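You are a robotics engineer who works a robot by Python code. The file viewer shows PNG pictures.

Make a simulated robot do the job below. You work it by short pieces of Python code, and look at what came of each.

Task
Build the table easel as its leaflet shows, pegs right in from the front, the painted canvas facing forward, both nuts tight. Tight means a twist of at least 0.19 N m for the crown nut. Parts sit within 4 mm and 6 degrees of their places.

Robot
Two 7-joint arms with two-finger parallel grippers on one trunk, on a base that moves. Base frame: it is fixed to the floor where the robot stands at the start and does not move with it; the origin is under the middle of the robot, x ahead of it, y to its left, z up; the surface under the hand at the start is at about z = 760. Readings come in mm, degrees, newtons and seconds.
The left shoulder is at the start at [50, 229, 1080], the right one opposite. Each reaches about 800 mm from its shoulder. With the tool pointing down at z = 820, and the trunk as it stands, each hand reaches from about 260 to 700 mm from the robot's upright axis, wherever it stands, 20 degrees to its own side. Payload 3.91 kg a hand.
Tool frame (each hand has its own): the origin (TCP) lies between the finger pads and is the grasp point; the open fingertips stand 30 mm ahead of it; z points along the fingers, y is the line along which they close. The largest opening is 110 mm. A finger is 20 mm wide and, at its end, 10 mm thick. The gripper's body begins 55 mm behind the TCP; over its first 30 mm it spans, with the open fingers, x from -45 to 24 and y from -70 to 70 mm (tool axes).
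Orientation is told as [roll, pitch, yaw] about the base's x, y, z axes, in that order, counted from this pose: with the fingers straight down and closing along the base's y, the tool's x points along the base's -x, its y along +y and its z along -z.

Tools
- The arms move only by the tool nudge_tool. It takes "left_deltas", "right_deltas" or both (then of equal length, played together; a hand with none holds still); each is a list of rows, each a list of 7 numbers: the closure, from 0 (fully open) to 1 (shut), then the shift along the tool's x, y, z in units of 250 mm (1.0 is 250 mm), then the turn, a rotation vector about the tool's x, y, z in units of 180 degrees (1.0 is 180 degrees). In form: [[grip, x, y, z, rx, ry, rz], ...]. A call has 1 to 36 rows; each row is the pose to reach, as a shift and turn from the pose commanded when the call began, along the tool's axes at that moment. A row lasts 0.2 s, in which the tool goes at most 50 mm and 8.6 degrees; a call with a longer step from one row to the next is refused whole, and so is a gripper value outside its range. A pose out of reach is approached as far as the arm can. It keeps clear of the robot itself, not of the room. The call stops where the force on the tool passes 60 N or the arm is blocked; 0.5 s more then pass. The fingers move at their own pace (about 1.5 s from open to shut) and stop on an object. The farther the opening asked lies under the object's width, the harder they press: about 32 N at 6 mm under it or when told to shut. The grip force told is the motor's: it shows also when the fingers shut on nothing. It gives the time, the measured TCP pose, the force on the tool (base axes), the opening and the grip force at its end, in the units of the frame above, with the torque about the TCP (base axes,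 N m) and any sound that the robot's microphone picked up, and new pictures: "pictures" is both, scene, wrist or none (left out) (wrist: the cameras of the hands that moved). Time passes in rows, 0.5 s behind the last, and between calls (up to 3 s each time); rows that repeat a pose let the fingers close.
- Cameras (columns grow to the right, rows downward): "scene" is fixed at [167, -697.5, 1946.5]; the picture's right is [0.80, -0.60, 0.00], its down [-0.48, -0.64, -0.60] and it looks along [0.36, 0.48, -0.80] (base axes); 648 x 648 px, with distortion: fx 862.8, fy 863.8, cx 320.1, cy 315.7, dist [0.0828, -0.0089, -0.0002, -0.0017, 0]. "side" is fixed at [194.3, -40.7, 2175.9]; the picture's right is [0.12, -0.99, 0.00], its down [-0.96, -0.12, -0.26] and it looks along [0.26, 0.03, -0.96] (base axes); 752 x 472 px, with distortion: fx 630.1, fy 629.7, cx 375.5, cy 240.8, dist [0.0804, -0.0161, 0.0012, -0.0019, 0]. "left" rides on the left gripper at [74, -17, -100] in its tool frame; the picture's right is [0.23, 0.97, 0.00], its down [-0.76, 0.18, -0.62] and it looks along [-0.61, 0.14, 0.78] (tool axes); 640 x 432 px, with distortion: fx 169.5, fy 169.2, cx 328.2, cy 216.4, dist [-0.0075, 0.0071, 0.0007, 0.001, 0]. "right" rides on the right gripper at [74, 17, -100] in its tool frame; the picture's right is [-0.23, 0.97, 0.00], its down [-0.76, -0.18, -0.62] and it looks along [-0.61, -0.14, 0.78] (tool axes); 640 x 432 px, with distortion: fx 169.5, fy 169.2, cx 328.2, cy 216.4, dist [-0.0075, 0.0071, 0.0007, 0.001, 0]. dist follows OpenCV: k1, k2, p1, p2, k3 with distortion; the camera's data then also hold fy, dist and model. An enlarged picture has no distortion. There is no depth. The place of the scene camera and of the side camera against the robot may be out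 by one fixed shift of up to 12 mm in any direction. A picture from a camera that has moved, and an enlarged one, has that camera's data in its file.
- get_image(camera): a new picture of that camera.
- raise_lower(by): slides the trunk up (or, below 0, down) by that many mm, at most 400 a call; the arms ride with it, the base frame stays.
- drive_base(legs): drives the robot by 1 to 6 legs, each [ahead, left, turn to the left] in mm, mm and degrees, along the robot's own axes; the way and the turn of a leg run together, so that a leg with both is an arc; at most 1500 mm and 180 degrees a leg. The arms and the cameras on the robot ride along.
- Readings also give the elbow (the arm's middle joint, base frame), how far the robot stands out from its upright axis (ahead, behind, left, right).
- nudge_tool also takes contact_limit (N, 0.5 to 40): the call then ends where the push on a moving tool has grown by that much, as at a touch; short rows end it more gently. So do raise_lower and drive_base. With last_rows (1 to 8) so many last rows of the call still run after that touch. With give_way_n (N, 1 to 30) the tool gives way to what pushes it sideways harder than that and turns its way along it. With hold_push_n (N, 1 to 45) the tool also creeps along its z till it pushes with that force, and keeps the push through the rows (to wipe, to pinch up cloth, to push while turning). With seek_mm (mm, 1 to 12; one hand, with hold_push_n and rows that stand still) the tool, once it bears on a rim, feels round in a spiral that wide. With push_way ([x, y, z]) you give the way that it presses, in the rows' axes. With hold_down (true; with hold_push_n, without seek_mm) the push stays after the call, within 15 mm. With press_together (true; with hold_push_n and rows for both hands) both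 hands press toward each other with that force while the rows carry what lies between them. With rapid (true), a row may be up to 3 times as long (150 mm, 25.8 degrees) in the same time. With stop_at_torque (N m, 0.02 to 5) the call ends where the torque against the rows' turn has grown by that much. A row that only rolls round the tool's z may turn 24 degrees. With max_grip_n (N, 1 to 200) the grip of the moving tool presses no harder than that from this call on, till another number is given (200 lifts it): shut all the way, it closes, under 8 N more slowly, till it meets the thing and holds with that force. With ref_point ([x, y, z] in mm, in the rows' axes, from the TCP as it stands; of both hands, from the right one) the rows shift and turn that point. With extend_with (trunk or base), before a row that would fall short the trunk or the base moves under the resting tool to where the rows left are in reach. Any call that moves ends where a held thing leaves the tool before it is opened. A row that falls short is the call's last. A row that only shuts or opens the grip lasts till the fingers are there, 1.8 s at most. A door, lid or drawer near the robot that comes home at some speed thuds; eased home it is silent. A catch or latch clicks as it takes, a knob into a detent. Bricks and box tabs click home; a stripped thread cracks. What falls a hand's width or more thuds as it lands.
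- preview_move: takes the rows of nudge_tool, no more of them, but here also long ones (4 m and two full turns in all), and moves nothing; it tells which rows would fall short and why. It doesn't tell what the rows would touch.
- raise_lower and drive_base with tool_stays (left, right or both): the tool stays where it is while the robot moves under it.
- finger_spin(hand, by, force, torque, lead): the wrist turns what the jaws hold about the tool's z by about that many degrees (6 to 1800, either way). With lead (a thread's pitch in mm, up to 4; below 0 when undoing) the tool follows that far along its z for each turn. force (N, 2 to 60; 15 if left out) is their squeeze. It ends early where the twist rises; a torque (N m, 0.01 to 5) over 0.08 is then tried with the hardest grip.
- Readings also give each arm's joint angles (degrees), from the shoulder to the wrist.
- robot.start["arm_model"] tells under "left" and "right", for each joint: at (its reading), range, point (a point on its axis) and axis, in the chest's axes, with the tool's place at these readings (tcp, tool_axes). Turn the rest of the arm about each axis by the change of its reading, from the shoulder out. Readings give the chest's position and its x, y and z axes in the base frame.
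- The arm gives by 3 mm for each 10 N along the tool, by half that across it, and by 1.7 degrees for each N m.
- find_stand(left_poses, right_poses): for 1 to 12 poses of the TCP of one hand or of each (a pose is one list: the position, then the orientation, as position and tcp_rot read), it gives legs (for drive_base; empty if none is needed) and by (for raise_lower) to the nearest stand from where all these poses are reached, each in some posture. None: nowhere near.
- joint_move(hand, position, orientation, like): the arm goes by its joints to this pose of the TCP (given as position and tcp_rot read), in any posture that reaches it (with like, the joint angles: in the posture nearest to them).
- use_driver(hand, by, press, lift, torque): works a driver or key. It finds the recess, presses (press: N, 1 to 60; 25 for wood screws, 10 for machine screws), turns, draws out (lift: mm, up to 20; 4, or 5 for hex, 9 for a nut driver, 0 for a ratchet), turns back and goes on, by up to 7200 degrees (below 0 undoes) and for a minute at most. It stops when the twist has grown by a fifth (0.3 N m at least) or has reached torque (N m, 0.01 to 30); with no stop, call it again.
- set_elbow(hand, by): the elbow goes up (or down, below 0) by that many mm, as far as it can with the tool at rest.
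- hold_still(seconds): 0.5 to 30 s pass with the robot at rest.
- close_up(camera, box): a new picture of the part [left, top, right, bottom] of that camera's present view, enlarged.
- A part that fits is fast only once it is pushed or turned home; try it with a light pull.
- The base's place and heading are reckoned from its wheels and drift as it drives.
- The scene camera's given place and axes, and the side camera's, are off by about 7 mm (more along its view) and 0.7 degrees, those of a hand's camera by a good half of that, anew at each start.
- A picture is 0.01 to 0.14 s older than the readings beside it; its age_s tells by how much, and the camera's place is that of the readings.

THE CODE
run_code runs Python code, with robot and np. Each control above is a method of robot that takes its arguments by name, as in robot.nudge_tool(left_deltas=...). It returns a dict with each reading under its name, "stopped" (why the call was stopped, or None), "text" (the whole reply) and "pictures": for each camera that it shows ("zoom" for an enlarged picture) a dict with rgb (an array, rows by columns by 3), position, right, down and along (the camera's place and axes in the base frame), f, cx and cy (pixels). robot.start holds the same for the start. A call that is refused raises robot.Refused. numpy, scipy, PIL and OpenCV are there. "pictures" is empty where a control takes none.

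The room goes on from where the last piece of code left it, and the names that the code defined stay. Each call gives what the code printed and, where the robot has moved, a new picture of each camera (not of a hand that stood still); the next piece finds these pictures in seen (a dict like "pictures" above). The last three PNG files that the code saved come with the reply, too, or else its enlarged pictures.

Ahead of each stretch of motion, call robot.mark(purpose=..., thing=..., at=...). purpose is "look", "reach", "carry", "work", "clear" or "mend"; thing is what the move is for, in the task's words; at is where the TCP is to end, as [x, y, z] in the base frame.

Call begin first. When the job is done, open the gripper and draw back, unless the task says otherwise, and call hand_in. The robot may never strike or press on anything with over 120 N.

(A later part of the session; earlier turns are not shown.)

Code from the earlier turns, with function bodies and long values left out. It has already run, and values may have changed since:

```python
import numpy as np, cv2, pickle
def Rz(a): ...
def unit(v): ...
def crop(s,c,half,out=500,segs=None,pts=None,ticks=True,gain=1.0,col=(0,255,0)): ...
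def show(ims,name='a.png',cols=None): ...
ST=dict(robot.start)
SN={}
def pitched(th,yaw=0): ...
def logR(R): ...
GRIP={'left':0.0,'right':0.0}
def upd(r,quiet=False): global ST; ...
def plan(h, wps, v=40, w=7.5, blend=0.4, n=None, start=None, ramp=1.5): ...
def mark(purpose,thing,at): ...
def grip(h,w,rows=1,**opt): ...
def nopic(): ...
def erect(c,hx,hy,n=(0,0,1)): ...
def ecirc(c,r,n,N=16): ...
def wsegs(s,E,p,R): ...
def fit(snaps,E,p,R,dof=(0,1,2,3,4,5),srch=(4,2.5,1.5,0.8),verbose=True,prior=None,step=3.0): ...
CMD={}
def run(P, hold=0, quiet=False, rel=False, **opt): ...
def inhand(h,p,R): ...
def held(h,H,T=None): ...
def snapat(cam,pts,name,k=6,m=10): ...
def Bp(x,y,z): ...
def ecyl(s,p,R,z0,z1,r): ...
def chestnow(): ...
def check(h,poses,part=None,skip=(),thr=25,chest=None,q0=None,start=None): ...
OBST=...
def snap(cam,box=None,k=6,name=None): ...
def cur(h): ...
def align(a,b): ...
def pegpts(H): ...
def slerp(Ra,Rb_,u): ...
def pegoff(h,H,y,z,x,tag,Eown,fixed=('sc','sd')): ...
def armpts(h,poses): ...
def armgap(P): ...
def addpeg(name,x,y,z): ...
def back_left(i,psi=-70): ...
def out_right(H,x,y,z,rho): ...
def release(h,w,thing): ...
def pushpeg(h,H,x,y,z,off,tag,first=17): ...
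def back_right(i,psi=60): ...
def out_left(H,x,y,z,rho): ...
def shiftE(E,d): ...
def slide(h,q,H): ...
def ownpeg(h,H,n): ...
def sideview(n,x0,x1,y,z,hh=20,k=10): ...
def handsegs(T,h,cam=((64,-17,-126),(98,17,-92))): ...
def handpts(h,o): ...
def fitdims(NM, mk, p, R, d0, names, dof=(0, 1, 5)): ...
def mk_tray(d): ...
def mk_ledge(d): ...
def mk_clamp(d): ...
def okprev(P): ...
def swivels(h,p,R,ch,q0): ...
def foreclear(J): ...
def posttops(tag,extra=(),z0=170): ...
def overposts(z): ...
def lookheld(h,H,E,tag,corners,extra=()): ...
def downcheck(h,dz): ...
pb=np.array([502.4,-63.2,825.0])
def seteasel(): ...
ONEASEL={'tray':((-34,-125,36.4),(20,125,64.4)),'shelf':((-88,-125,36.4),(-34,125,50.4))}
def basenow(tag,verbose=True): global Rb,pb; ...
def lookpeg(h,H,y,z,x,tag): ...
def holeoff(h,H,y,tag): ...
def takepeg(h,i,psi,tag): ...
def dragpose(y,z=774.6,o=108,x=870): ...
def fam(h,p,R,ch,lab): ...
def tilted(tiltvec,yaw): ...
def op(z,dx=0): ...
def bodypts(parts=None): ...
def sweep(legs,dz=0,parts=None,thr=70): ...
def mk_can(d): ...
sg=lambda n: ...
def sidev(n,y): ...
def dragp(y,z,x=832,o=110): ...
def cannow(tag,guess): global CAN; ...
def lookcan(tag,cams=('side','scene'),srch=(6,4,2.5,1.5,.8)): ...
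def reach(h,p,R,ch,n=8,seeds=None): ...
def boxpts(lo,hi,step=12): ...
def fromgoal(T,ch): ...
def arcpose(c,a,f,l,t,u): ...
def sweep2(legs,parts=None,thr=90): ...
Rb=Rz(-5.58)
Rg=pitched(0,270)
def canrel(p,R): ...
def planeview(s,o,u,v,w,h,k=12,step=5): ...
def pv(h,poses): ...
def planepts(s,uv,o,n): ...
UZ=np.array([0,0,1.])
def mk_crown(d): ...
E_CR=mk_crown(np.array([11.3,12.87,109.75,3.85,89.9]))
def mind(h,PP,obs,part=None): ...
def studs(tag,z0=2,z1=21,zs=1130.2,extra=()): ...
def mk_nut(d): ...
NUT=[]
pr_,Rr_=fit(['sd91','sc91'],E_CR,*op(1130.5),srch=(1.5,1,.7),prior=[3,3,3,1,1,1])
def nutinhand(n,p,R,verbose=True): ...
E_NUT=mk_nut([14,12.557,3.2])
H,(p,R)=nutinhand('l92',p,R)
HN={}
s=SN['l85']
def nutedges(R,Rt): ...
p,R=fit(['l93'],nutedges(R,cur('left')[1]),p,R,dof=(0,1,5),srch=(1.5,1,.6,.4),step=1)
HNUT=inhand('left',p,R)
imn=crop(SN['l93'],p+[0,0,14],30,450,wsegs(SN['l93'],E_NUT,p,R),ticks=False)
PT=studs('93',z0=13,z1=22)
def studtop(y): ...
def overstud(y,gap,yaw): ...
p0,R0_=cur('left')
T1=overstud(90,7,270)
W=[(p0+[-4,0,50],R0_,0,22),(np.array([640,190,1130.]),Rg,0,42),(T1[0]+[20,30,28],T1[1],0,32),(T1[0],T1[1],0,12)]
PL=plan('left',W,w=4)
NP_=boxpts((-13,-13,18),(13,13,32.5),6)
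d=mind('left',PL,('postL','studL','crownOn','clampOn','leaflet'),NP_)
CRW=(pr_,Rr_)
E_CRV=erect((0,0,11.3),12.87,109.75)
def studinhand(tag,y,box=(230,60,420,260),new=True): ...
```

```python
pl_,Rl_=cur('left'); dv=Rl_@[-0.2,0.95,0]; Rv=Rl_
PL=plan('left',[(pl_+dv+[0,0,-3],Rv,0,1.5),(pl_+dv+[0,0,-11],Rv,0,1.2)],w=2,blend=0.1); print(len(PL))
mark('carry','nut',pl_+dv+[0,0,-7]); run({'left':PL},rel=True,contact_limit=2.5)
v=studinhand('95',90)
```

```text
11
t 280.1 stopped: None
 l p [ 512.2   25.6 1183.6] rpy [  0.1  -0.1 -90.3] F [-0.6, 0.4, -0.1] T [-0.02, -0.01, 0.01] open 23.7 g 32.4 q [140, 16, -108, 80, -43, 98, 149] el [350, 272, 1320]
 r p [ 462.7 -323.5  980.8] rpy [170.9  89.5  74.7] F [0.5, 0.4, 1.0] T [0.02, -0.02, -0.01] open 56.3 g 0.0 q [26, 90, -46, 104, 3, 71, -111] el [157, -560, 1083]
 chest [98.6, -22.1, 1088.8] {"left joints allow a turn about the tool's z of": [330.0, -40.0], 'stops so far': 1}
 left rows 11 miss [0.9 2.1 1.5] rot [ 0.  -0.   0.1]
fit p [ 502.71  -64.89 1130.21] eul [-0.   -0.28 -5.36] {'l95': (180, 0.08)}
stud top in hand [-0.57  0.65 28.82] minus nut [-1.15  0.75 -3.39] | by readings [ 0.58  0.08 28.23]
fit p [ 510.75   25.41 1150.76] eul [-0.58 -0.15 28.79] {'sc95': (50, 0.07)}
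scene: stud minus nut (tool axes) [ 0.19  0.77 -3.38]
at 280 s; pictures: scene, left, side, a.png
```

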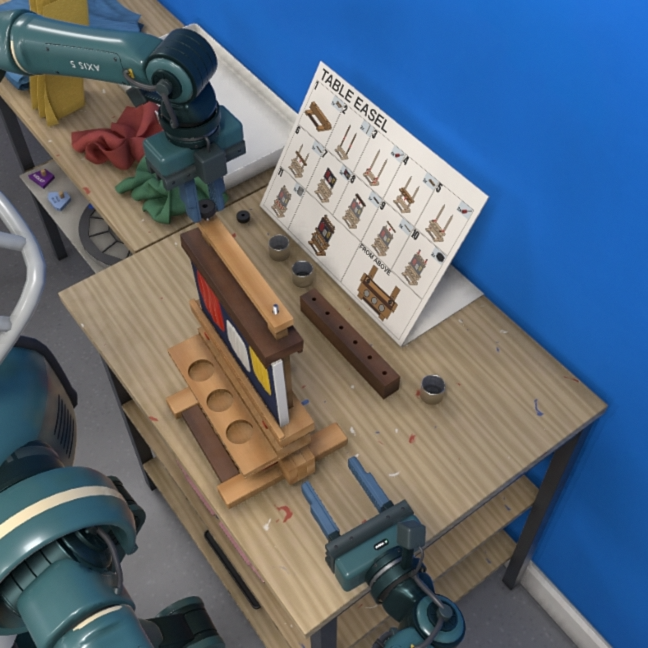

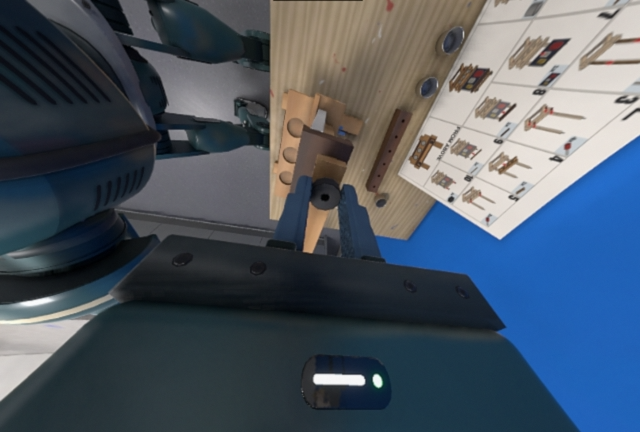

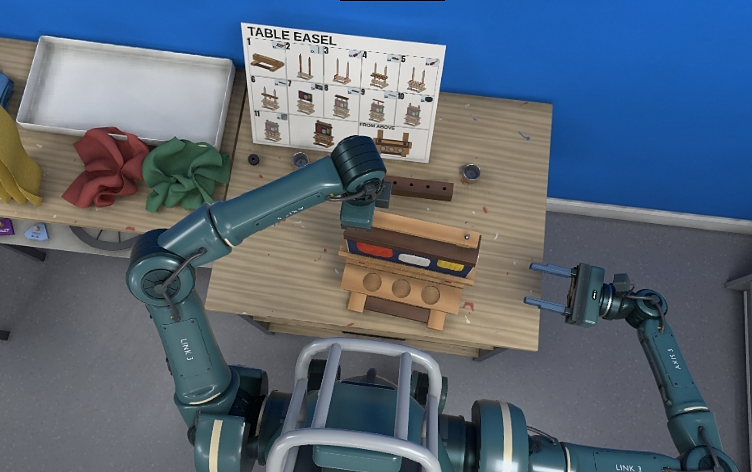

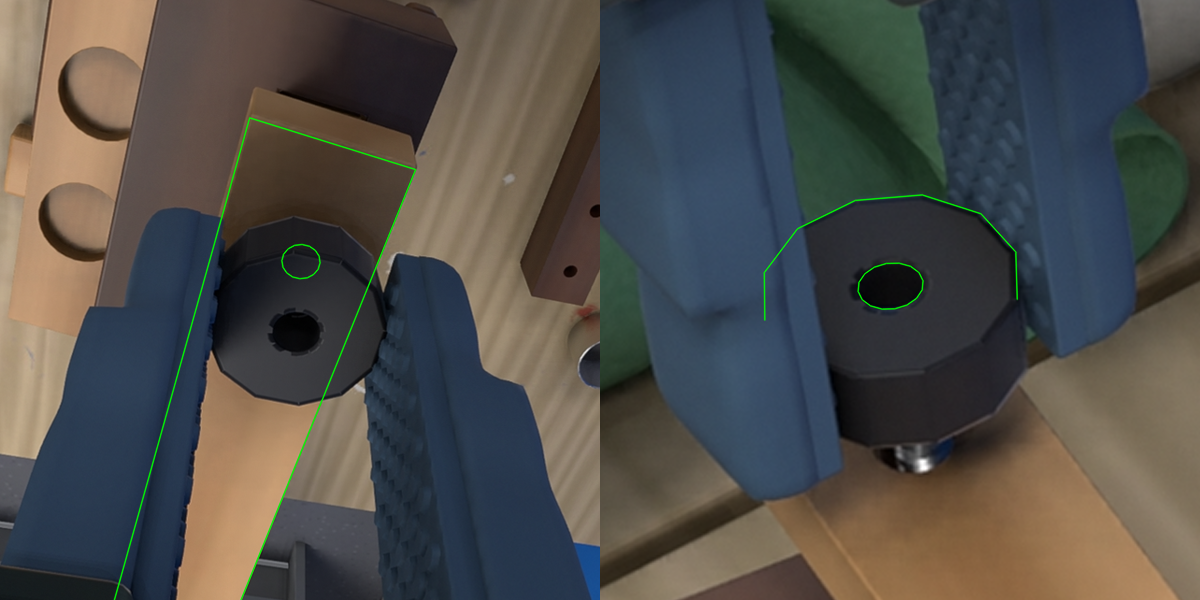

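```python
pl_,Rl_=cur('left'); dv=Rl_@[-0.3,0.7,0]
PL=plan('left',[(pl_+dv+[0,0,-1],Rl_,0,1.0),(pl_+dv+[0,0,-6],Rl_,0,0.8)],w=2,blend=0.1); print(len(PL))
run({'left':PL},rel=True,contact_limit=2.5)
v=studinhand('96',90)
```

```text
9
t 281.9 stopped: stopped in row 7 (left hand): the force on the tool changed by as much as was asked; the commanded pose now lies on the row's line, as far along as the tool got
 l p [ 512.    26.9 1179.1] rpy [  0.1  -0.1 -90.3] F [-0.7, -0.7, 0.1] T [0.03, 0.01, -0.01] open 23.7 g 32.5 q [140, 16, -108, 81, -43, 97, 149] el [352, 272, 1315]
 r p [ 463.1 -323.4  981.6] rpy [174.1  89.6  77.6] F [0.0, -0.1, 0.3] T [0.02, -0.02, 0.02] open 56.3 g 0.0 q [26, 90, -46, 104, 3, 71, -111] el [157, -560, 1083]
 chest [98.5, -22.1, 1088.8] {"left joints allow a turn about the tool's z of": [330.0, -40.0], 'stops so far': 1, 'stopped in row 7 (left hand)': "the force on the tool changed by as much as was asked; the commanded pose now lies on the row's line, as far along as the tool got"}
 left rows 9 miss [-0.1  2.1  2.7] rot [-0.  -0.   0.1]
fit p [ 502.79  -64.94 1127.87] eul [-0.   -0.28 -5.35] {'l96': (181, 0.09)}
stud top in hand [-1.53  0.5  27.4 ] minus nut [-2.11  0.6  -4.8 ] | by readings [-0.35 -0.13 24.47]
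fit p [ 510.39   22.71 1149.34] eul [-0.58 -0.16 28.76] {'sc96': (50, 0.06)}
scene: stud minus nut (tool axes) [ 2.89  1.11 -4.81]
at 282 s; pictures: scene, left, side, a.png
```

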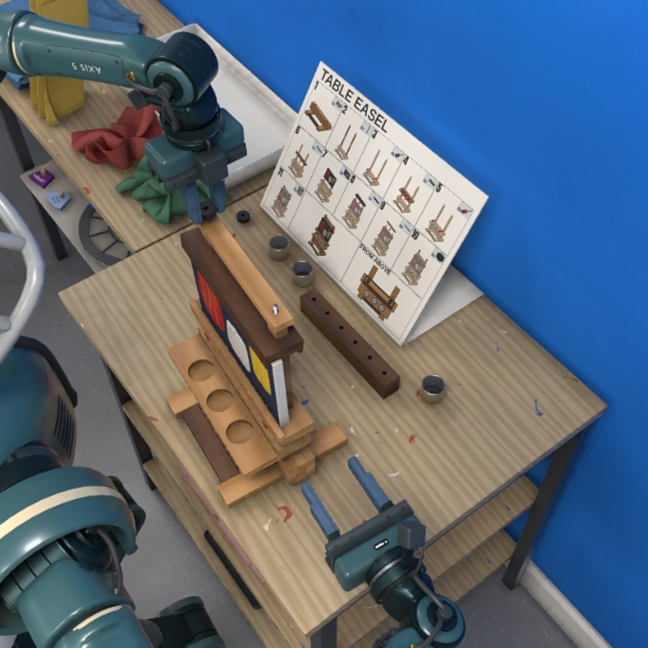

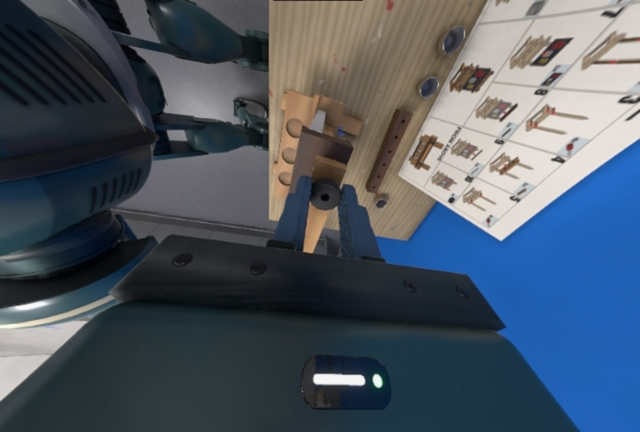

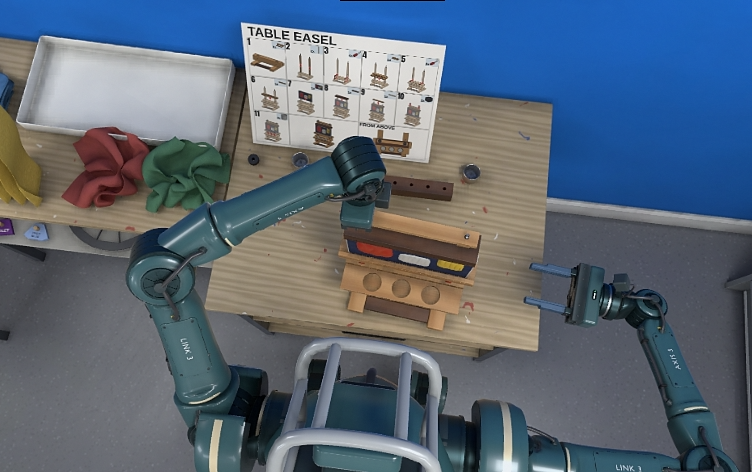

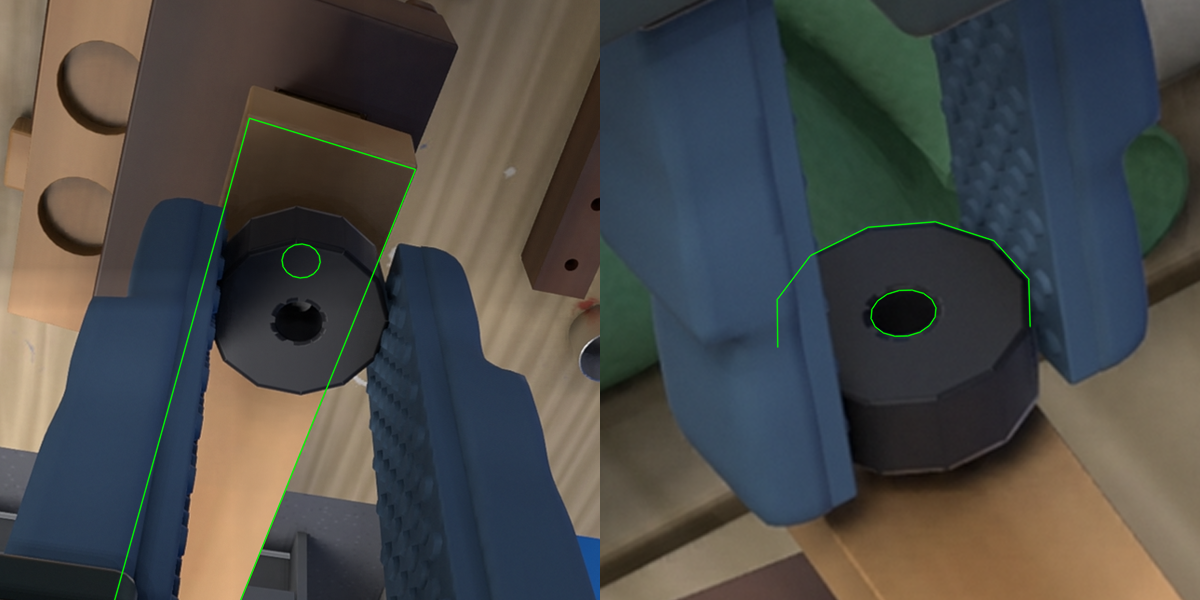

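```python
mark('work','nut',cur('left')[0]+[0,0,-4])
r=robot.finger_spin(hand='left',by=720,force=15,torque=0.28,lead=1.0); print(r['text'][:1500]); upd(r,True); CMD.clear()
GRIP['left']=1-ST['left_opening']/110
def nutnow(tag,y,z0):
    snap('left',(250,120,400,240),6,'l'+tag)
    snapat('scene',[studtop(y)+[a,b,c] for a in(-30,30) for b in(-30,30) for c in(-30,40)],'sc'+tag)
    c=studtop(y).copy(); c[2]=z0; bestf=None
    Eh=ecirc((0,0,14),3.2,UZ)
    p,R=fit(['sc'+tag],Eh+ecirc((0,0,14),12.8,UZ,32),c,np.eye(3),dof=(2,),srch=(3,2,1),step=1,verbose=False)
    p,R=fit(['sc'+tag],Eh,p,R,dof=(2,),srch=(1,.6),step=.7,verbose=False); print('nut underside z',p[2].round(2),'over crown',(p[2]-1142.1).round(2))
    show([crop(SN['l'+tag],p+[0,0,10],35,550,ticks=False),crop(SN['sc'+tag],p+[0,0,8],30,550,wsegs(SN['sc'+tag],Eh,p,R),ticks=False)],'a.png')
    return p
pn=nutnow('97',90,1144.5); print(cur('left')[0],ST['left_tcp_rot'])
```

```text
t: 319.6
left_position: [511.8, 18.6, 1176.8]
left_tcp_rot: [-0.3, -0.6, 88.8]
left_ft_force: [-0.2, -0.2, 0.0]
left_mean force: [-0.21, 0.14, 0.18]
left_wrist_torque: [0.02, -0.01, 0.0]
left_opening: 37.8
left_gripper_force: 0.1
left_joint angles: [123.0, 17.9, -83.4, 81.0, -60.4, 110.4, -19.9]
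left_elbow: [406.6, 276.7, 1254.4]
right_position: [459.3, -329.0, 981.6]
right_tcp_rot: [174.6, 89.6, 77.8]
right_ft_force: [0.3, 0.0, -0.1]
right_mean force: [-0.16, -0.21, -0.11]
right_wrist_torque: [0.01, 0.0, -0.02]
right_opening: 56.3
right_gripper_force: 0.1
right_joint angles: [25.6, 90.1, -45.9, 103.5, 2.6, 71.3, -111.1]
right_elbow: [156.8, -560.1, 1083.0]
trunk travel left (down, up): [-309.0, 194.0]
robot x, y, heading: [99.3, -22.4, -1.1]
stands out: [468.0, 295.0, 369.0, 592.0]
chest position: [98.5, -22.1, 1089.0]
chest axes: [[0.9998, -0.02, 0.0], [0.02, 0.9998, 0.0], [0.0, 0.0, 1.0]]
stops so far: 1
fingers rolled: 720.0
strokes: 5
nut underside z 1144.8 over crown 2.7
[ 511.43   24.79 1176.27] [-0.3, -0.6, 88.8]
at 320 s; pictures: scene, left, side, a.png
```

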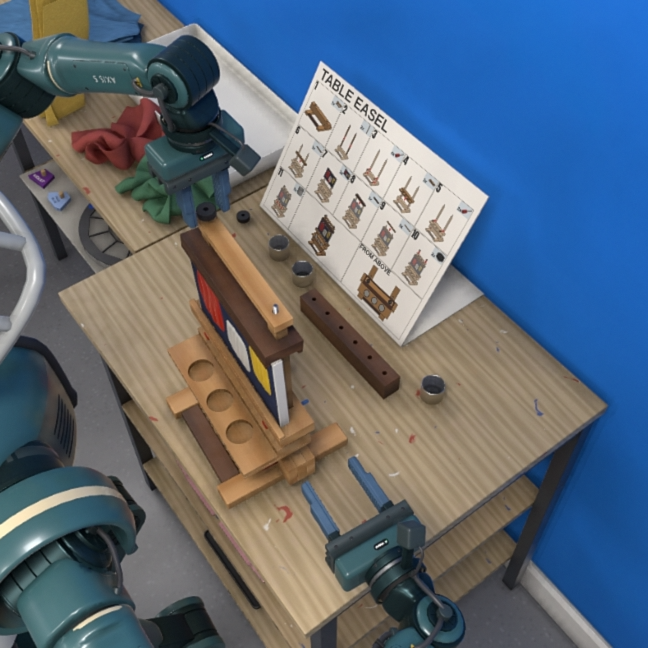

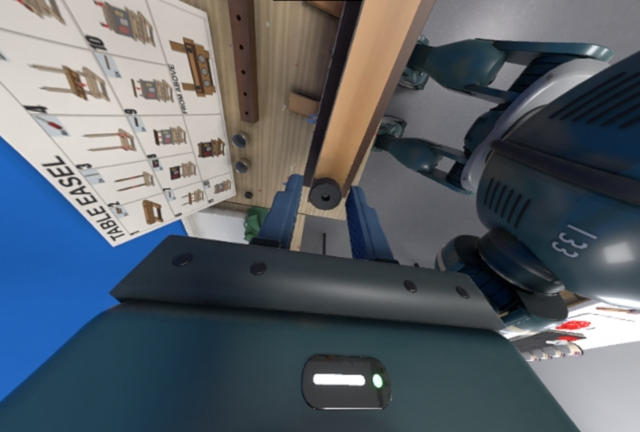

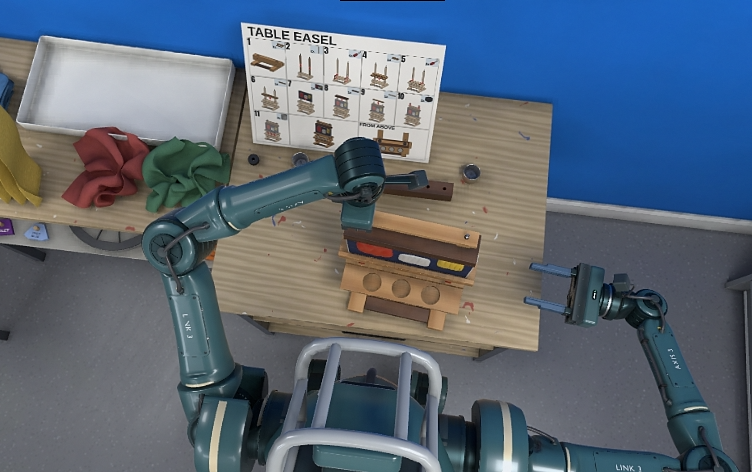

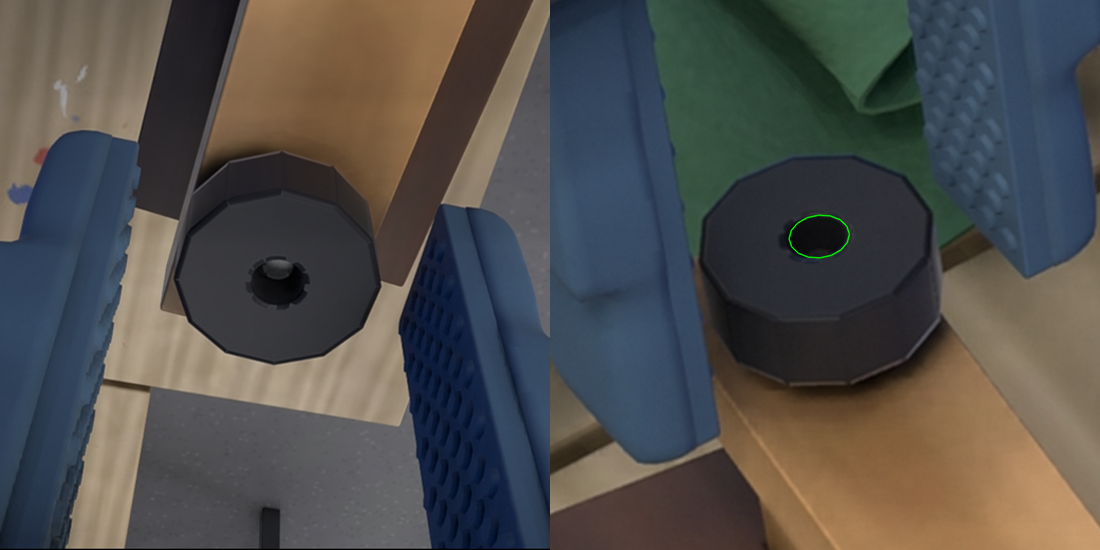

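```python
def nutfit(tag,p0):
    res=[]
    for a in(0,10,20):
        p,R=fit(['l'+tag],E_NUT,p0,Rz(a),dof=(0,1,2,5),srch=(2,1.2,.6,.4),step=1,verbose=False,prior=[5,5,50,1,1,20]); res.append((p,R))
        print(inhand('left',p,R)[0].round(2),p.round(2),np.degrees(logR(R))[2].round(1))
    p2,R2=fit(['sc'+tag],E_NUT,np.r_[p0[:2],pn[2]],R,dof=(2,5),srch=(1.2,.6,.4),step=1)
    return res[1]
_=nutfit('97',pn)
nopic()
```

```text
[ 0.19  0.19 32.82] [ 511.37   24.92 1143.45] -5.2
[ 0.43  0.18 32.39] [ 511.38   24.68 1143.88] 1.1
[ 0.26  0.18 32.72] [ 511.38   24.85 1143.55] 24.6
fit p [ 511.51   25.6  1144.68] eul [ 0.    0.   24.79] {'sc97': (88, 0.14)}
at 320 s; pictures: z.png
```

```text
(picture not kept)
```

```python
mark('work','nut',cur('left')[0]+[0,0,-2.4])
r=robot.finger_spin(hand='left',by=1440,force=15,torque=0.28,lead=1.0); print(r['stopped']); print([l for l in r['text'].split('\n') if not l.startswith(('right_','chest','stands','robot x'))]); upd(r,True); CMD.clear()
GRIP['left']=1-ST['left_opening']/110
pn=nutnow('98',90,1142.3); print(cur('left')[0],ST['left_tcp_rot']); _=nutfit('98',pn)
```

```text
the twist at the wrist rose to the torque asked for
['t: 374.0', 'left_position: [512.3, 18.1, 1174.6]', 'left_tcp_rot: [-0.5, -0.7, 111.2]', 'left_ft_force: [-0.2, 0.1, 0.6]', 'left_mean force: [0.07, -0.26, -0.17]', 'left_wrist_torque: [0.0, -0.02, -0.03]', 'left_opening: 37.7', 'left_gripper_force: 0.0', 'left_joint angles: [127.7, 17.8, -90.6, 80.9, -55.9, 106.3, -0.2]', 'left_elbow: [392.8, 273.8, 1271.2]', 'trunk travel left (down, up): [-309.0, 194.0]', 'stops so far: 1', 'fingers rolled: 731.0', 'strokes: 7', 'stopped: the twist at the wrist rose to the torque asked for']
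nut underside z 1142.04 over crown -0.06
[ 512.57   24.11 1175.08] [-0.5, -0.7, 111.2]
[-1.54  1.01 34.72] [ 511.23   25.65 1140.37] 3.1
[-1.53  1.02 34.7 ] [ 511.23   25.63 1140.39] 3.1
[-0.92  0.77 33.82] [ 511.67   25.14 1141.26] 31.8
fit p [ 511.51   25.6  1141.84] eul [ 0.    0.   29.52] {'sc98': (64, 0.2)}
at 374 s; pictures: scene, left, side, a.png
```

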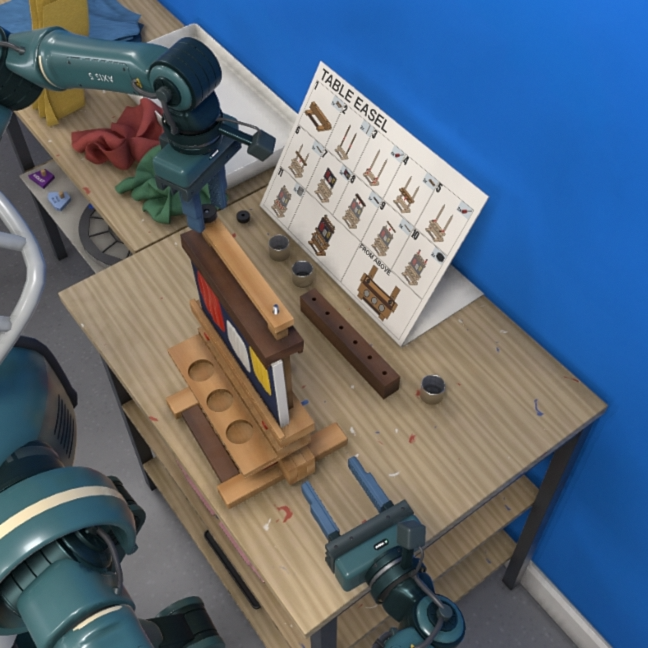

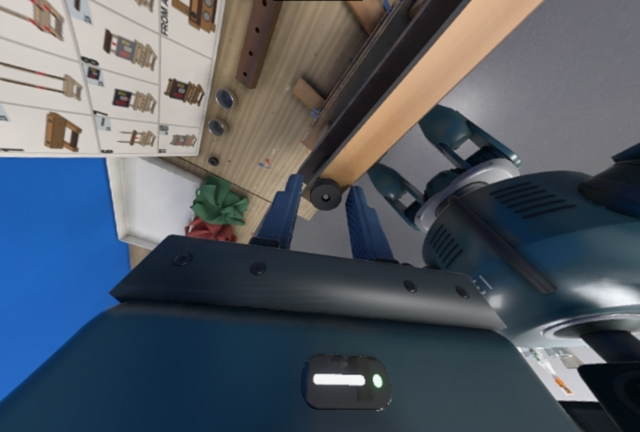

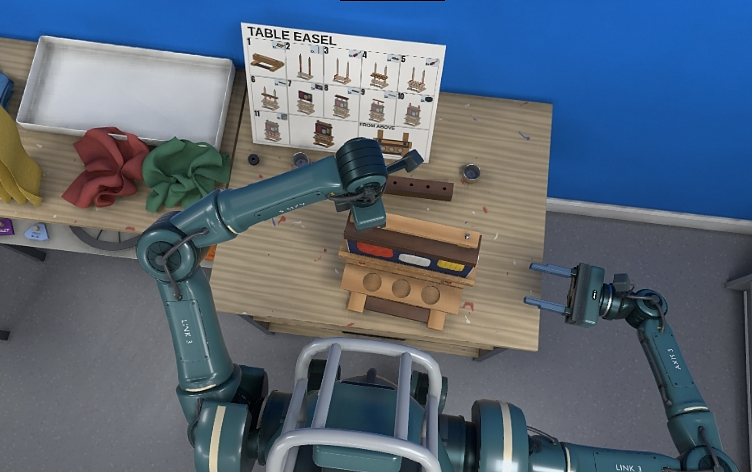

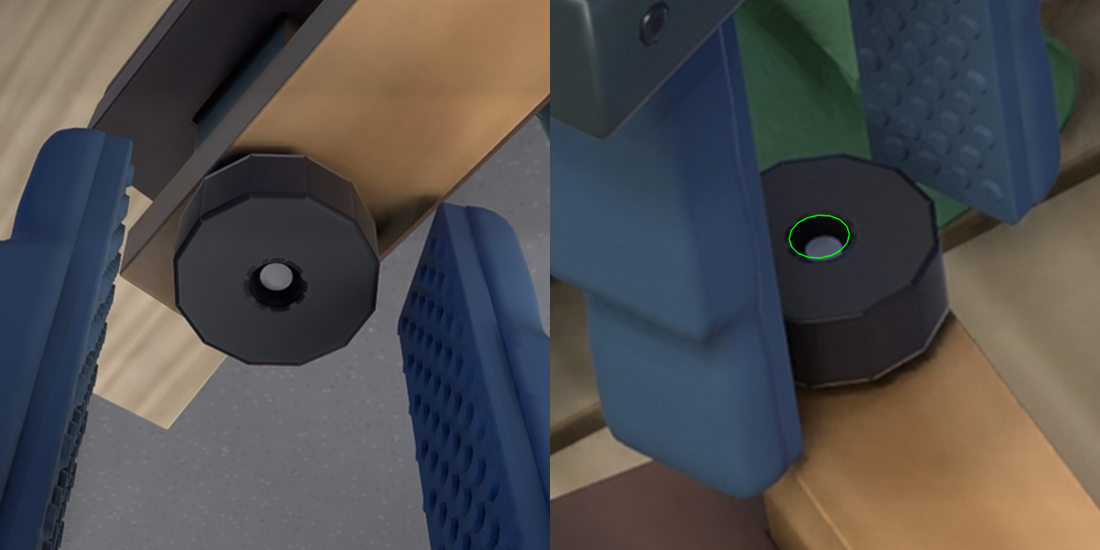

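```python
ONEASEL['nutL']=((-14.5,77,317),(12,104,331.5)); seteasel()
pl_,Rl_=cur('left'); Rn1=pitched(0,110); gn1=NUT[0][0]+[0.8,0.3,33]
W=[(pl_+[0,0,24],Rl_,38,14),(pl_+[40,45,34],Rl_,40,30),(np.array([650,230,1080.]),Rn1,40,42),(np.array([712,312,890.]),Rn1,40,38),(gn1+[-3,0,45],Rn1,40,22),(gn1+[0,0,15],Rn1,40,10)]
PL=plan('left',W,w=4); check('left',PL,thr=25); okprev({'left':PL})
d=mind('left',PL,('nutL','crownOn','clampOn','leaflet')); print(d); assert d[3:].min()>8
# is the right stud in reach with this turn of the hand?
for yaw in(80,110,140,200,260):
    m,q,J=reach('left',Bp(0,-90,362),pitched(0,yaw),chestnow(),n=6); print(yaw,round(m),None if q is None else q.round())
mark('reach','nut',gn1); run({'left':PL})
snap('left',(270,110,400,230),6,'l99')
H,(p,R)=nutinhand('l99',*fit(['l99'],E_NUT,NUT[0][0]+[1,.3,0],NUT[0][1],dof=(0,1,5),srch=(4,3,2,1.5,1,.6),step=1)); print(H[0])
show([crop(SN['l99'],p+[0,0,14],30,450,wsegs(SN['l99'],E_NUT,p,R),ticks=False)],'a.png')
```

```text
left 22 rows; ik margin 13 err 0.0 q [  87.   27. -109.   34.  -74.   76.  -64.] el [ 435.  332. 1065.] {'fing/nutL': (1, 1), 'fing/nut1': (3, 21), 'fing/crownOn': (4, 0), 'fing/leaflet': (14, 21), 'fing/studL': (15, 1), 'fing/lfoot': (16, 21), 'fing/table': (18, 21), 'fing/postL': (19, 0)}
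[  1.   5.  15.  19.  34.  61.  84. 105. 129. 148. 170. 163. 138. 113.  88.  66.  50.  36.  27.  21.  16.  14.]
80 7 [133. -16. -97.  46. -46. 105. -34.]
110 7 [133. -16. -97.  46. -46. 105.  -4.]
140 7 [133. -16. -97.  46. -46. 105.  26.]
200 7 [133. -16. -97.  46. -46. 105.  86.]
260 7 [133. -16. -97.  46. -46. 105. 146.]
t 378.7 stopped: None
 l p [726.6 322.3 808.9] rpy [  0.1  -0.1 110.1] F [0.4, -0.5, -0.6] T [0.0, 0.0, 0.04] open 39.5 g 0.0 q [87, 28, -111, 35, -73, 76, -64] el [438, 329, 1066]
 r p [ 462.7 -323.5  980.8] rpy [170.9  89.5  74.7] F [-0.8, 0.5, -0.3] T [0.0, -0.02, 0.0] open 56.3 g 0.0 q [26, 90, -46, 104, 3, 71, -111] el [157, -560, 1083]
 chest [98.6, -22.2, 1089.1] {"left joints allow a turn about the tool's z of": [110.0, -240.0], 'stops so far': 1}
 left rows 22 miss [-1.5  0.8  0.2] rot [0.1 0.1 0.1]
fit p [728.56 320.39 760.7 ] eul [ 0.    0.   20.44] {'l99': (88, 0.05)}
fit p [727.48 321.97 757.93] eul [ 0.    0.   19.98] {'l99': (87, 0.13)}
[-0.27 -0.42 50.28]
at 379 s; pictures: scene, left, side, a.png
```

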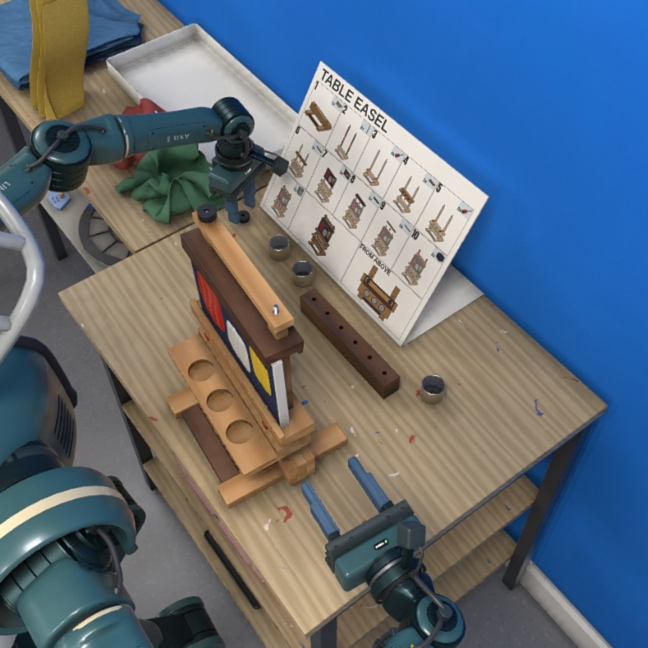

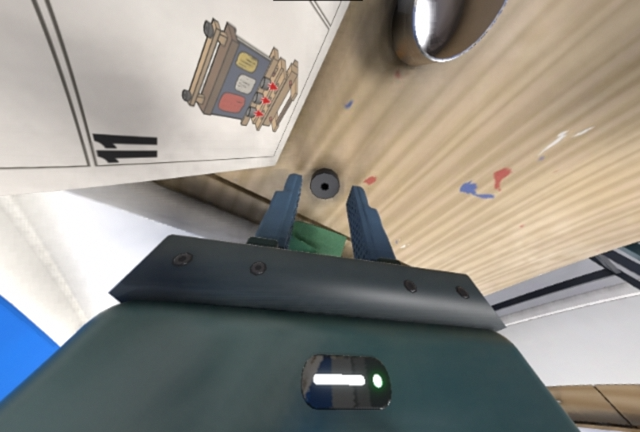

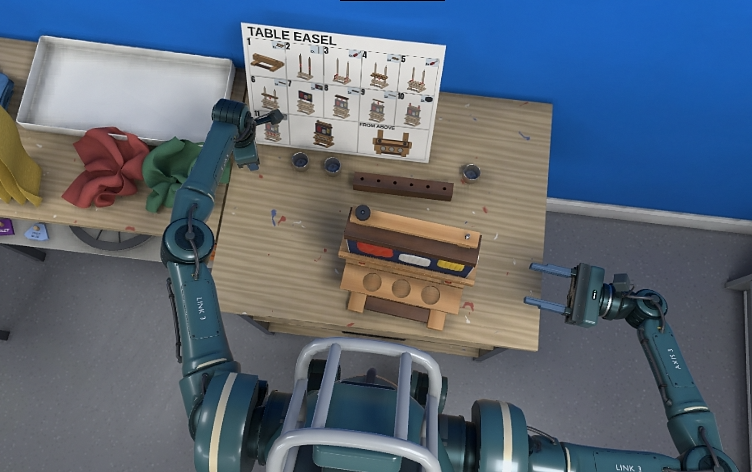

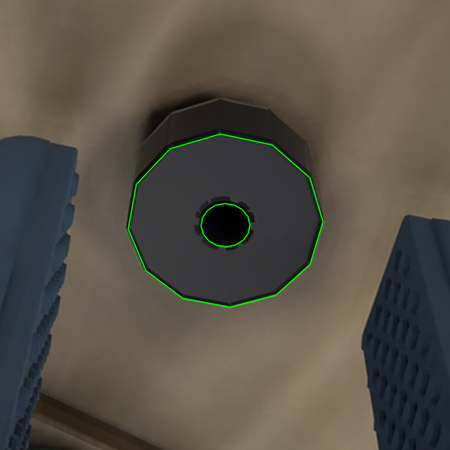

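```python
p,R=fit(['l99'],E_NUT,np.array([728.56,320.39,760.7]),Rz(20.4),dof=(0,1,2,5),srch=(.3,.25,.2),step=1,prior=[5,5,50,1,1,20])
H=inhand('left',p,R); print(H[0])
pl_,Rl_=cur('left'); tgt=pl_+Rl_@(H[0]-[0,0,33.0])
run({'left':plan('left',[(tgt,Rl_,40,5)],w=2)},rel=True,quiet=True)
snap('left',(270,120,400,240),6,'l100')
p,R=fit(['l100'],E_NUT,np.r_[p[:2],760.5],R,dof=(0,1,5),srch=(3,2,1.2,.6),step=1); print(inhand('left',p,R)[0])
p,R=fit(['l100'],E_NUT,p,R,dof=(0,1,2,5),srch=(.3,.25,.2),step=1,prior=[5,5,50,1,1,20]); H=inhand('left',p,R); print(H[0],cur('left')[0],ST['left_ft_force'])
show([crop(SN['l100'],p+[0,0,14],30,450,wsegs(SN['l100'],E_NUT,p,R),ticks=False)],'a.png')
```

```text
fit p [728.63 320.26 760.84] eul [ 0.    0.   20.08] {'l99': (87, 0.05)}
[ 1.73 -0.91 47.37]
fit p [728.86 320.8  760.5 ] eul [ 0.    0.   20.42] {'l100': (88, 0.08)}
[-0.06  0.08 33.01]
fit p [728.95 320.64 760.6 ] eul [ 0.    0.   20.17] {'l100': (87, 0.05)}
[ 0.12  0.05 32.91] [729.04 320.71 793.51] [-0.6, -0.6, -0.5]
at 380 s; pictures: scene, left, side, a.png
```

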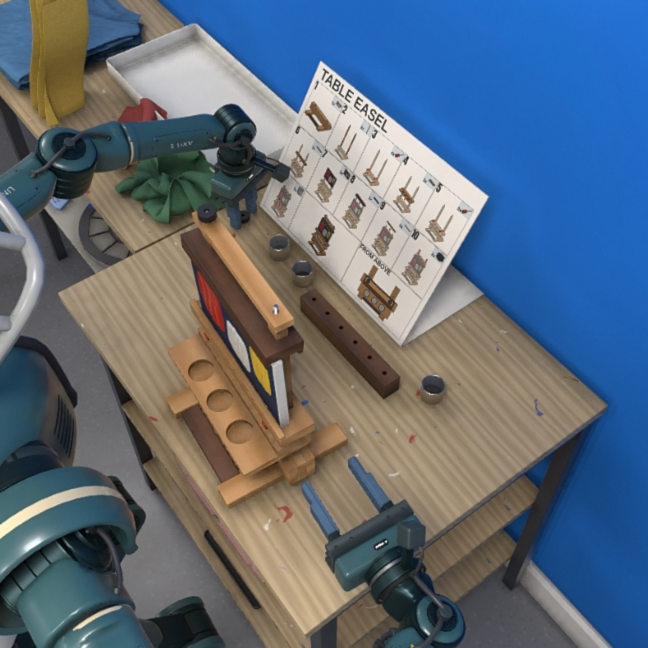

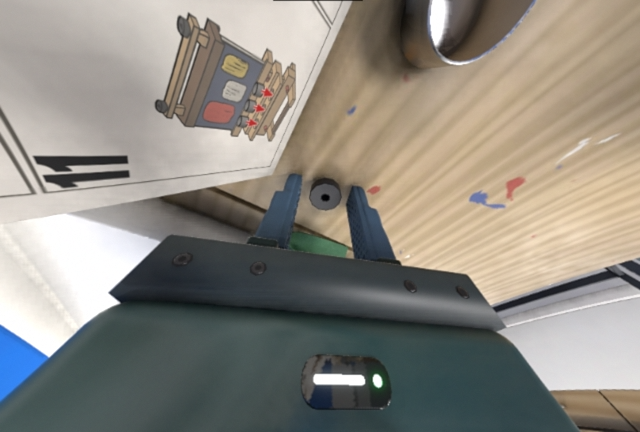

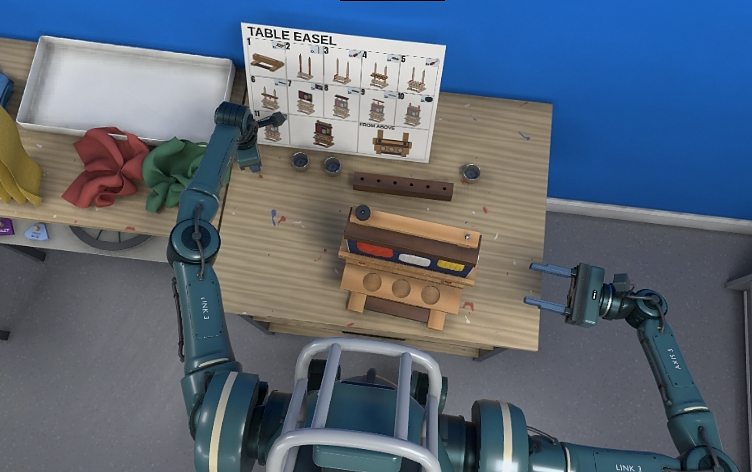

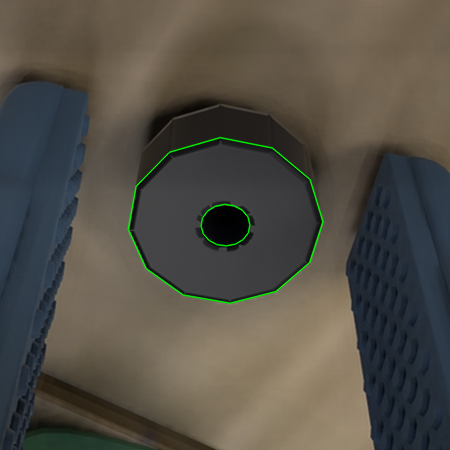

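```python
mark('reach','nut',cur('left')[0]); grip('left',0)
snap('left',(270,120,400,240),6,'l101')
p,R=held('left',(H[0]*[1,0,1],H[1]))
p,R=fit(['l101'],nutedges(R,cur('left')[1]),p,R,dof=(0,1,5),srch=(1.2,.8,.5,.3),step=1); HNUT=inhand('left',p,R); print(HNUT[0],ST['left_opening'])
del OBST['nut1']
# the right stud and the crown bar as they stand now
pts=[Bp(x,y,z) for x in(-20,20) for y in(-115,115) for z in(280,345)]
snapat('side',pts,'sd102'); snapat('scene',pts,'sc102'); NM=['sd102','sc102']
CRW=fit(NM,E_CR,*CRW,srch=(1.5,1,.7),prior=[3,3,3,1,1,1]); print('crown',Rb.T@(CRW[0]-pb),np.degrees(logR(Rb.T@CRW[1])))
p,R=PT[-90]
for sr in(2,1,.6): p,R=fit(NM,{n:ecyl(SN[n],p,R,13,22,2.9) for n in NM},p,R,dof=(0,1),srch=(sr,),step=1,verbose=sr<1)
print('right stud moved',p-PT[-90][0]); PT[-90]=(p,R)
T1=overstud(-90,7,95); ch=chestnow(); DZ=100
p0,R0_=cur('left'); st=(p0+[0,0,DZ],R0_)
W=[(np.array([640,170,1170.]),pitched(0,105),0,42),(T1[0]+[35,70,32],T1[1],0,36),(T1[0]+[3,6,12],T1[1],0,20),(T1[0],T1[1],0,8)]
PL=plan('left',W,w=4,start=st); check('left',PL,NP_,thr=25,chest=(ch[0],ch[1],ch[2]+DZ,ch[3]),start=st)
d=mind('left',PL,('nutL','studR','crownOn','clampOn','leaflet'),NP_); print(d)
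nopic()
```

```text
t 380.9 stopped: None
 l p [729.  320.7 793.5] rpy [  0.1  -0.2 110.1] F [-0.4, -0.6, -0.3] T [-0.03, 0.03, 0.01] open 24.2 g 32.0 q [85, 26, -111, 32, -72, 75, -65] el [440, 319, 1062]
 r p [ 462.7 -323.5  980.8] rpy [170.9  89.5  74.7] F [0.9, -0.3, -0.3] T [-0.01, -0.01, -0.01] open 56.3 g 0.1 q [26, 90, -46, 104, 3, 71, -111] el [157, -560, 1083]
 chest [98.5, -22.1, 1089.1] {'left_mean force': [-0.27, -0.07, 0.43], 'right_mean force': [-0.01, 0.23, 0.14], "left joints allow a turn about the tool's z of": [100.0, -240.0], 'stops so far': 1}
fit p [729.22 320.73 760.6 ] eul [ 0.    0.   23.62] {'l101': (50, 0.09)}
[ 0.13 -0.25 32.91] 24.2
fit p [ 502.22  -64.14 1130.74] eul [ 0.   -0.28 -5.35] {'sd102': (176, 0.05), 'sc102': (171, 0.07)}
crown [ -1.88   0.19 305.74] [ 0.   -0.28  0.23]
fit p [ 494.22 -154.21 1130.28] eul [ 0.01 -0.42 -5.56] {'sd102': (18, 0.03), 'sc102': (18, 0.02)}
right stud moved [-0.07 -0.68  0.  ]
left 22 rows; ik margin 13 err 0.0 q [125. -10. -98.  65. -53.  92. -10.] el [ 399.  130. 1360.] {'part/studR': (9, 21), 'fing/studR': (11, 21), 'part/crownOn': (19, 21), 'fing/crownOn': (22, 21)}
[ 78. 103. 131. 159. 177. 157. 142. 123. 105.  94.  69.  49.  36.  34.  45.  48.  45.  35.  24.  17.  11.   9.]
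at 381 s; pictures: scene, left, side, z.png
```

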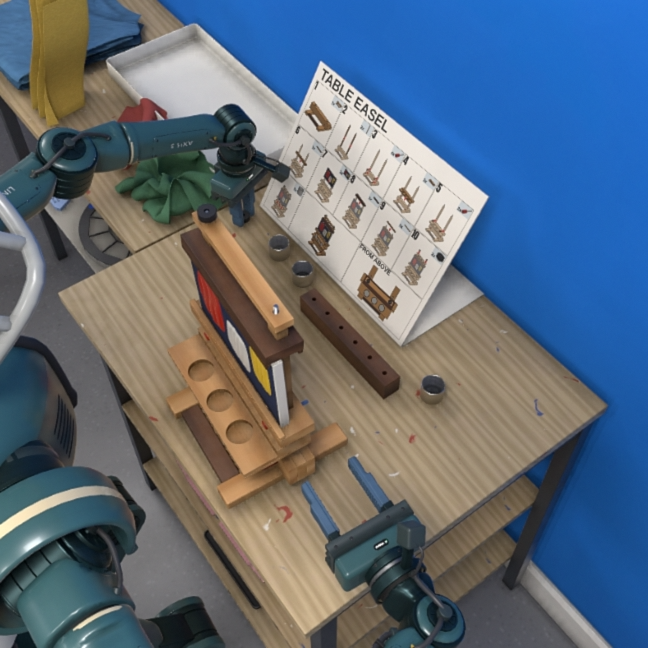

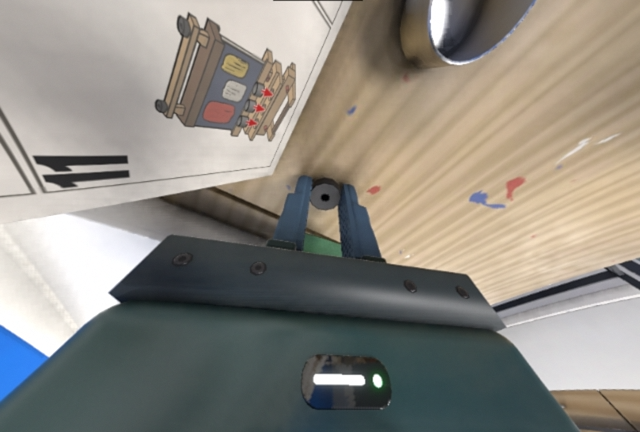

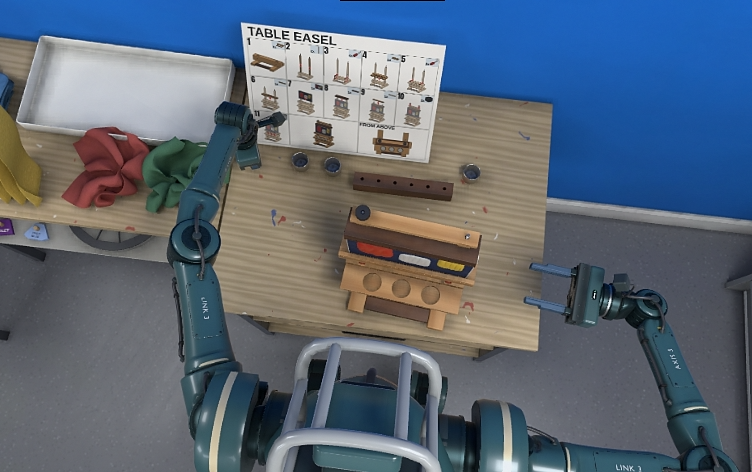

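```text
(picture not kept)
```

```python
mark('carry','nut',T1[0])
upd(robot.raise_lower(by=DZ),True); CMD.clear()
PL=plan('left',W,w=4); check('left',PL,NP_,thr=25); okprev({'left':PL}); armgap({'left':PL})
d=mind('left',PL,('nutL','studR','crownOn','clampOn','leaflet'),NP_); assert d[:-4].min()>20
run({'left':PL})
def studinhand2(tag,y,box=(230,60,420,260),new=True):
    if new:
        snap('left',box,6,'l'+tag); snap('right',(250,0,380,130),6,'r'+tag)
        snapat('scene',[studtop(y)+[a,b,c] for a in(-30,30) for b in(-30,30) for c in(-30,40)],'sc'+tag)
    s=SN['l'+tag]; tp,tR=cur('left'); pn,Rn=held('left',HNUT); print('by readings',tR.T@(studtop(y)-pn))
    En=[e for e in E_NUT if np.linalg.norm(e[0][:2])<5 or (Rn@e[0])[1]>4 or (Rn@e[0])[0]>4]
    out=[]
    for dz in(-1.5,0,1.5):
        p,R=fit(['l'+tag],E_CRV,CRW[0]+[0,0,-dz],CRW[1],dof=(0,1,5),srch=(3,2,1,.6,.4),step=1,prior=[5,5,3,1,1,.5],verbose=False)
        st=p+R@(CRW[1].T@(studtop(y)-CRW[0])); v=tR.T@(st-pn)
        q=pn.copy(); q[2]=studtop(y)[2]+v[2]
        pn2,Rn2_=fit(['sc'+tag],En,q,Rn,dof=(0,1),srch=(3,2,1.2,.6,.4),step=1,verbose=False); u=tR.T@(studtop(y)-pn2); out.append((v,u))
        print(' hand cam',v.round(2),' scene',u.round(2))
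    show([crop(s,st,45,480,wsegs(s,E_CRV,p,R),ticks=False),crop(SN['sc'+tag],studtop(y)+[0,0,8],30,480,wsegs(SN['sc'+tag],En,pn2,Rn2_),ticks=False),planeview(SN['r'+tag],studtop(y),Rb[:,0],UZ,24,24,k=10)],'a.png')
studinhand2('103',-90)
```

```text
left 23 rows; ik margin 13 err 0.0 q [125. -10. -98.  65. -53.  92. -10.] el [ 399.  130. 1360.] {'part/studR': (9, 22), 'fing/studR': (11, 22), 'part/crownOn': (19, 22), 'fing/crownOn': (22, 22)}
arm gap 153 at 22
t 387.6 stopped: None
 l p [ 493.6 -155.7 1195.8] rpy [-0.1  0.1 94.8] F [0.4, -0.5, -0.1] T [0.01, 0.0, -0.01] open 24.2 g 32.4 q [125, -10, -97, 65, -54, 93, -10] el [403, 123, 1360]
 r p [ 462.7 -323.6 1080.9] rpy [174.5  89.6  78.2] F [-1.1, 0.4, -0.7] T [0.02, 0.01, 0.01] open 56.3 g 0.0 q [15, 90, -35, 104, 3, 71, -111] el [156, -564, 1184]
 chest [99.3, -22.7, 1187.3] {"left joints allow a turn about the tool's z of": [170.0, -200.0], 'stops so far': 1}
 left rows 23 miss [-0.2 -1.6  1.6] rot [-0.1 -0.1 -0.2]
by readings [-2.04 -0.66  8.43]
 hand cam [ 0.71 -0.28  6.93]  scene [1.31 0.47 6.94]
 hand cam [ 0.18 -0.03  8.43]  scene [ 0.32 -0.27  8.43]
 hand cam [-0.35  0.17  9.93]  scene [-0.69 -1.01  9.93]
at 388 s; pictures: scene, right, left, side, a.png
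```

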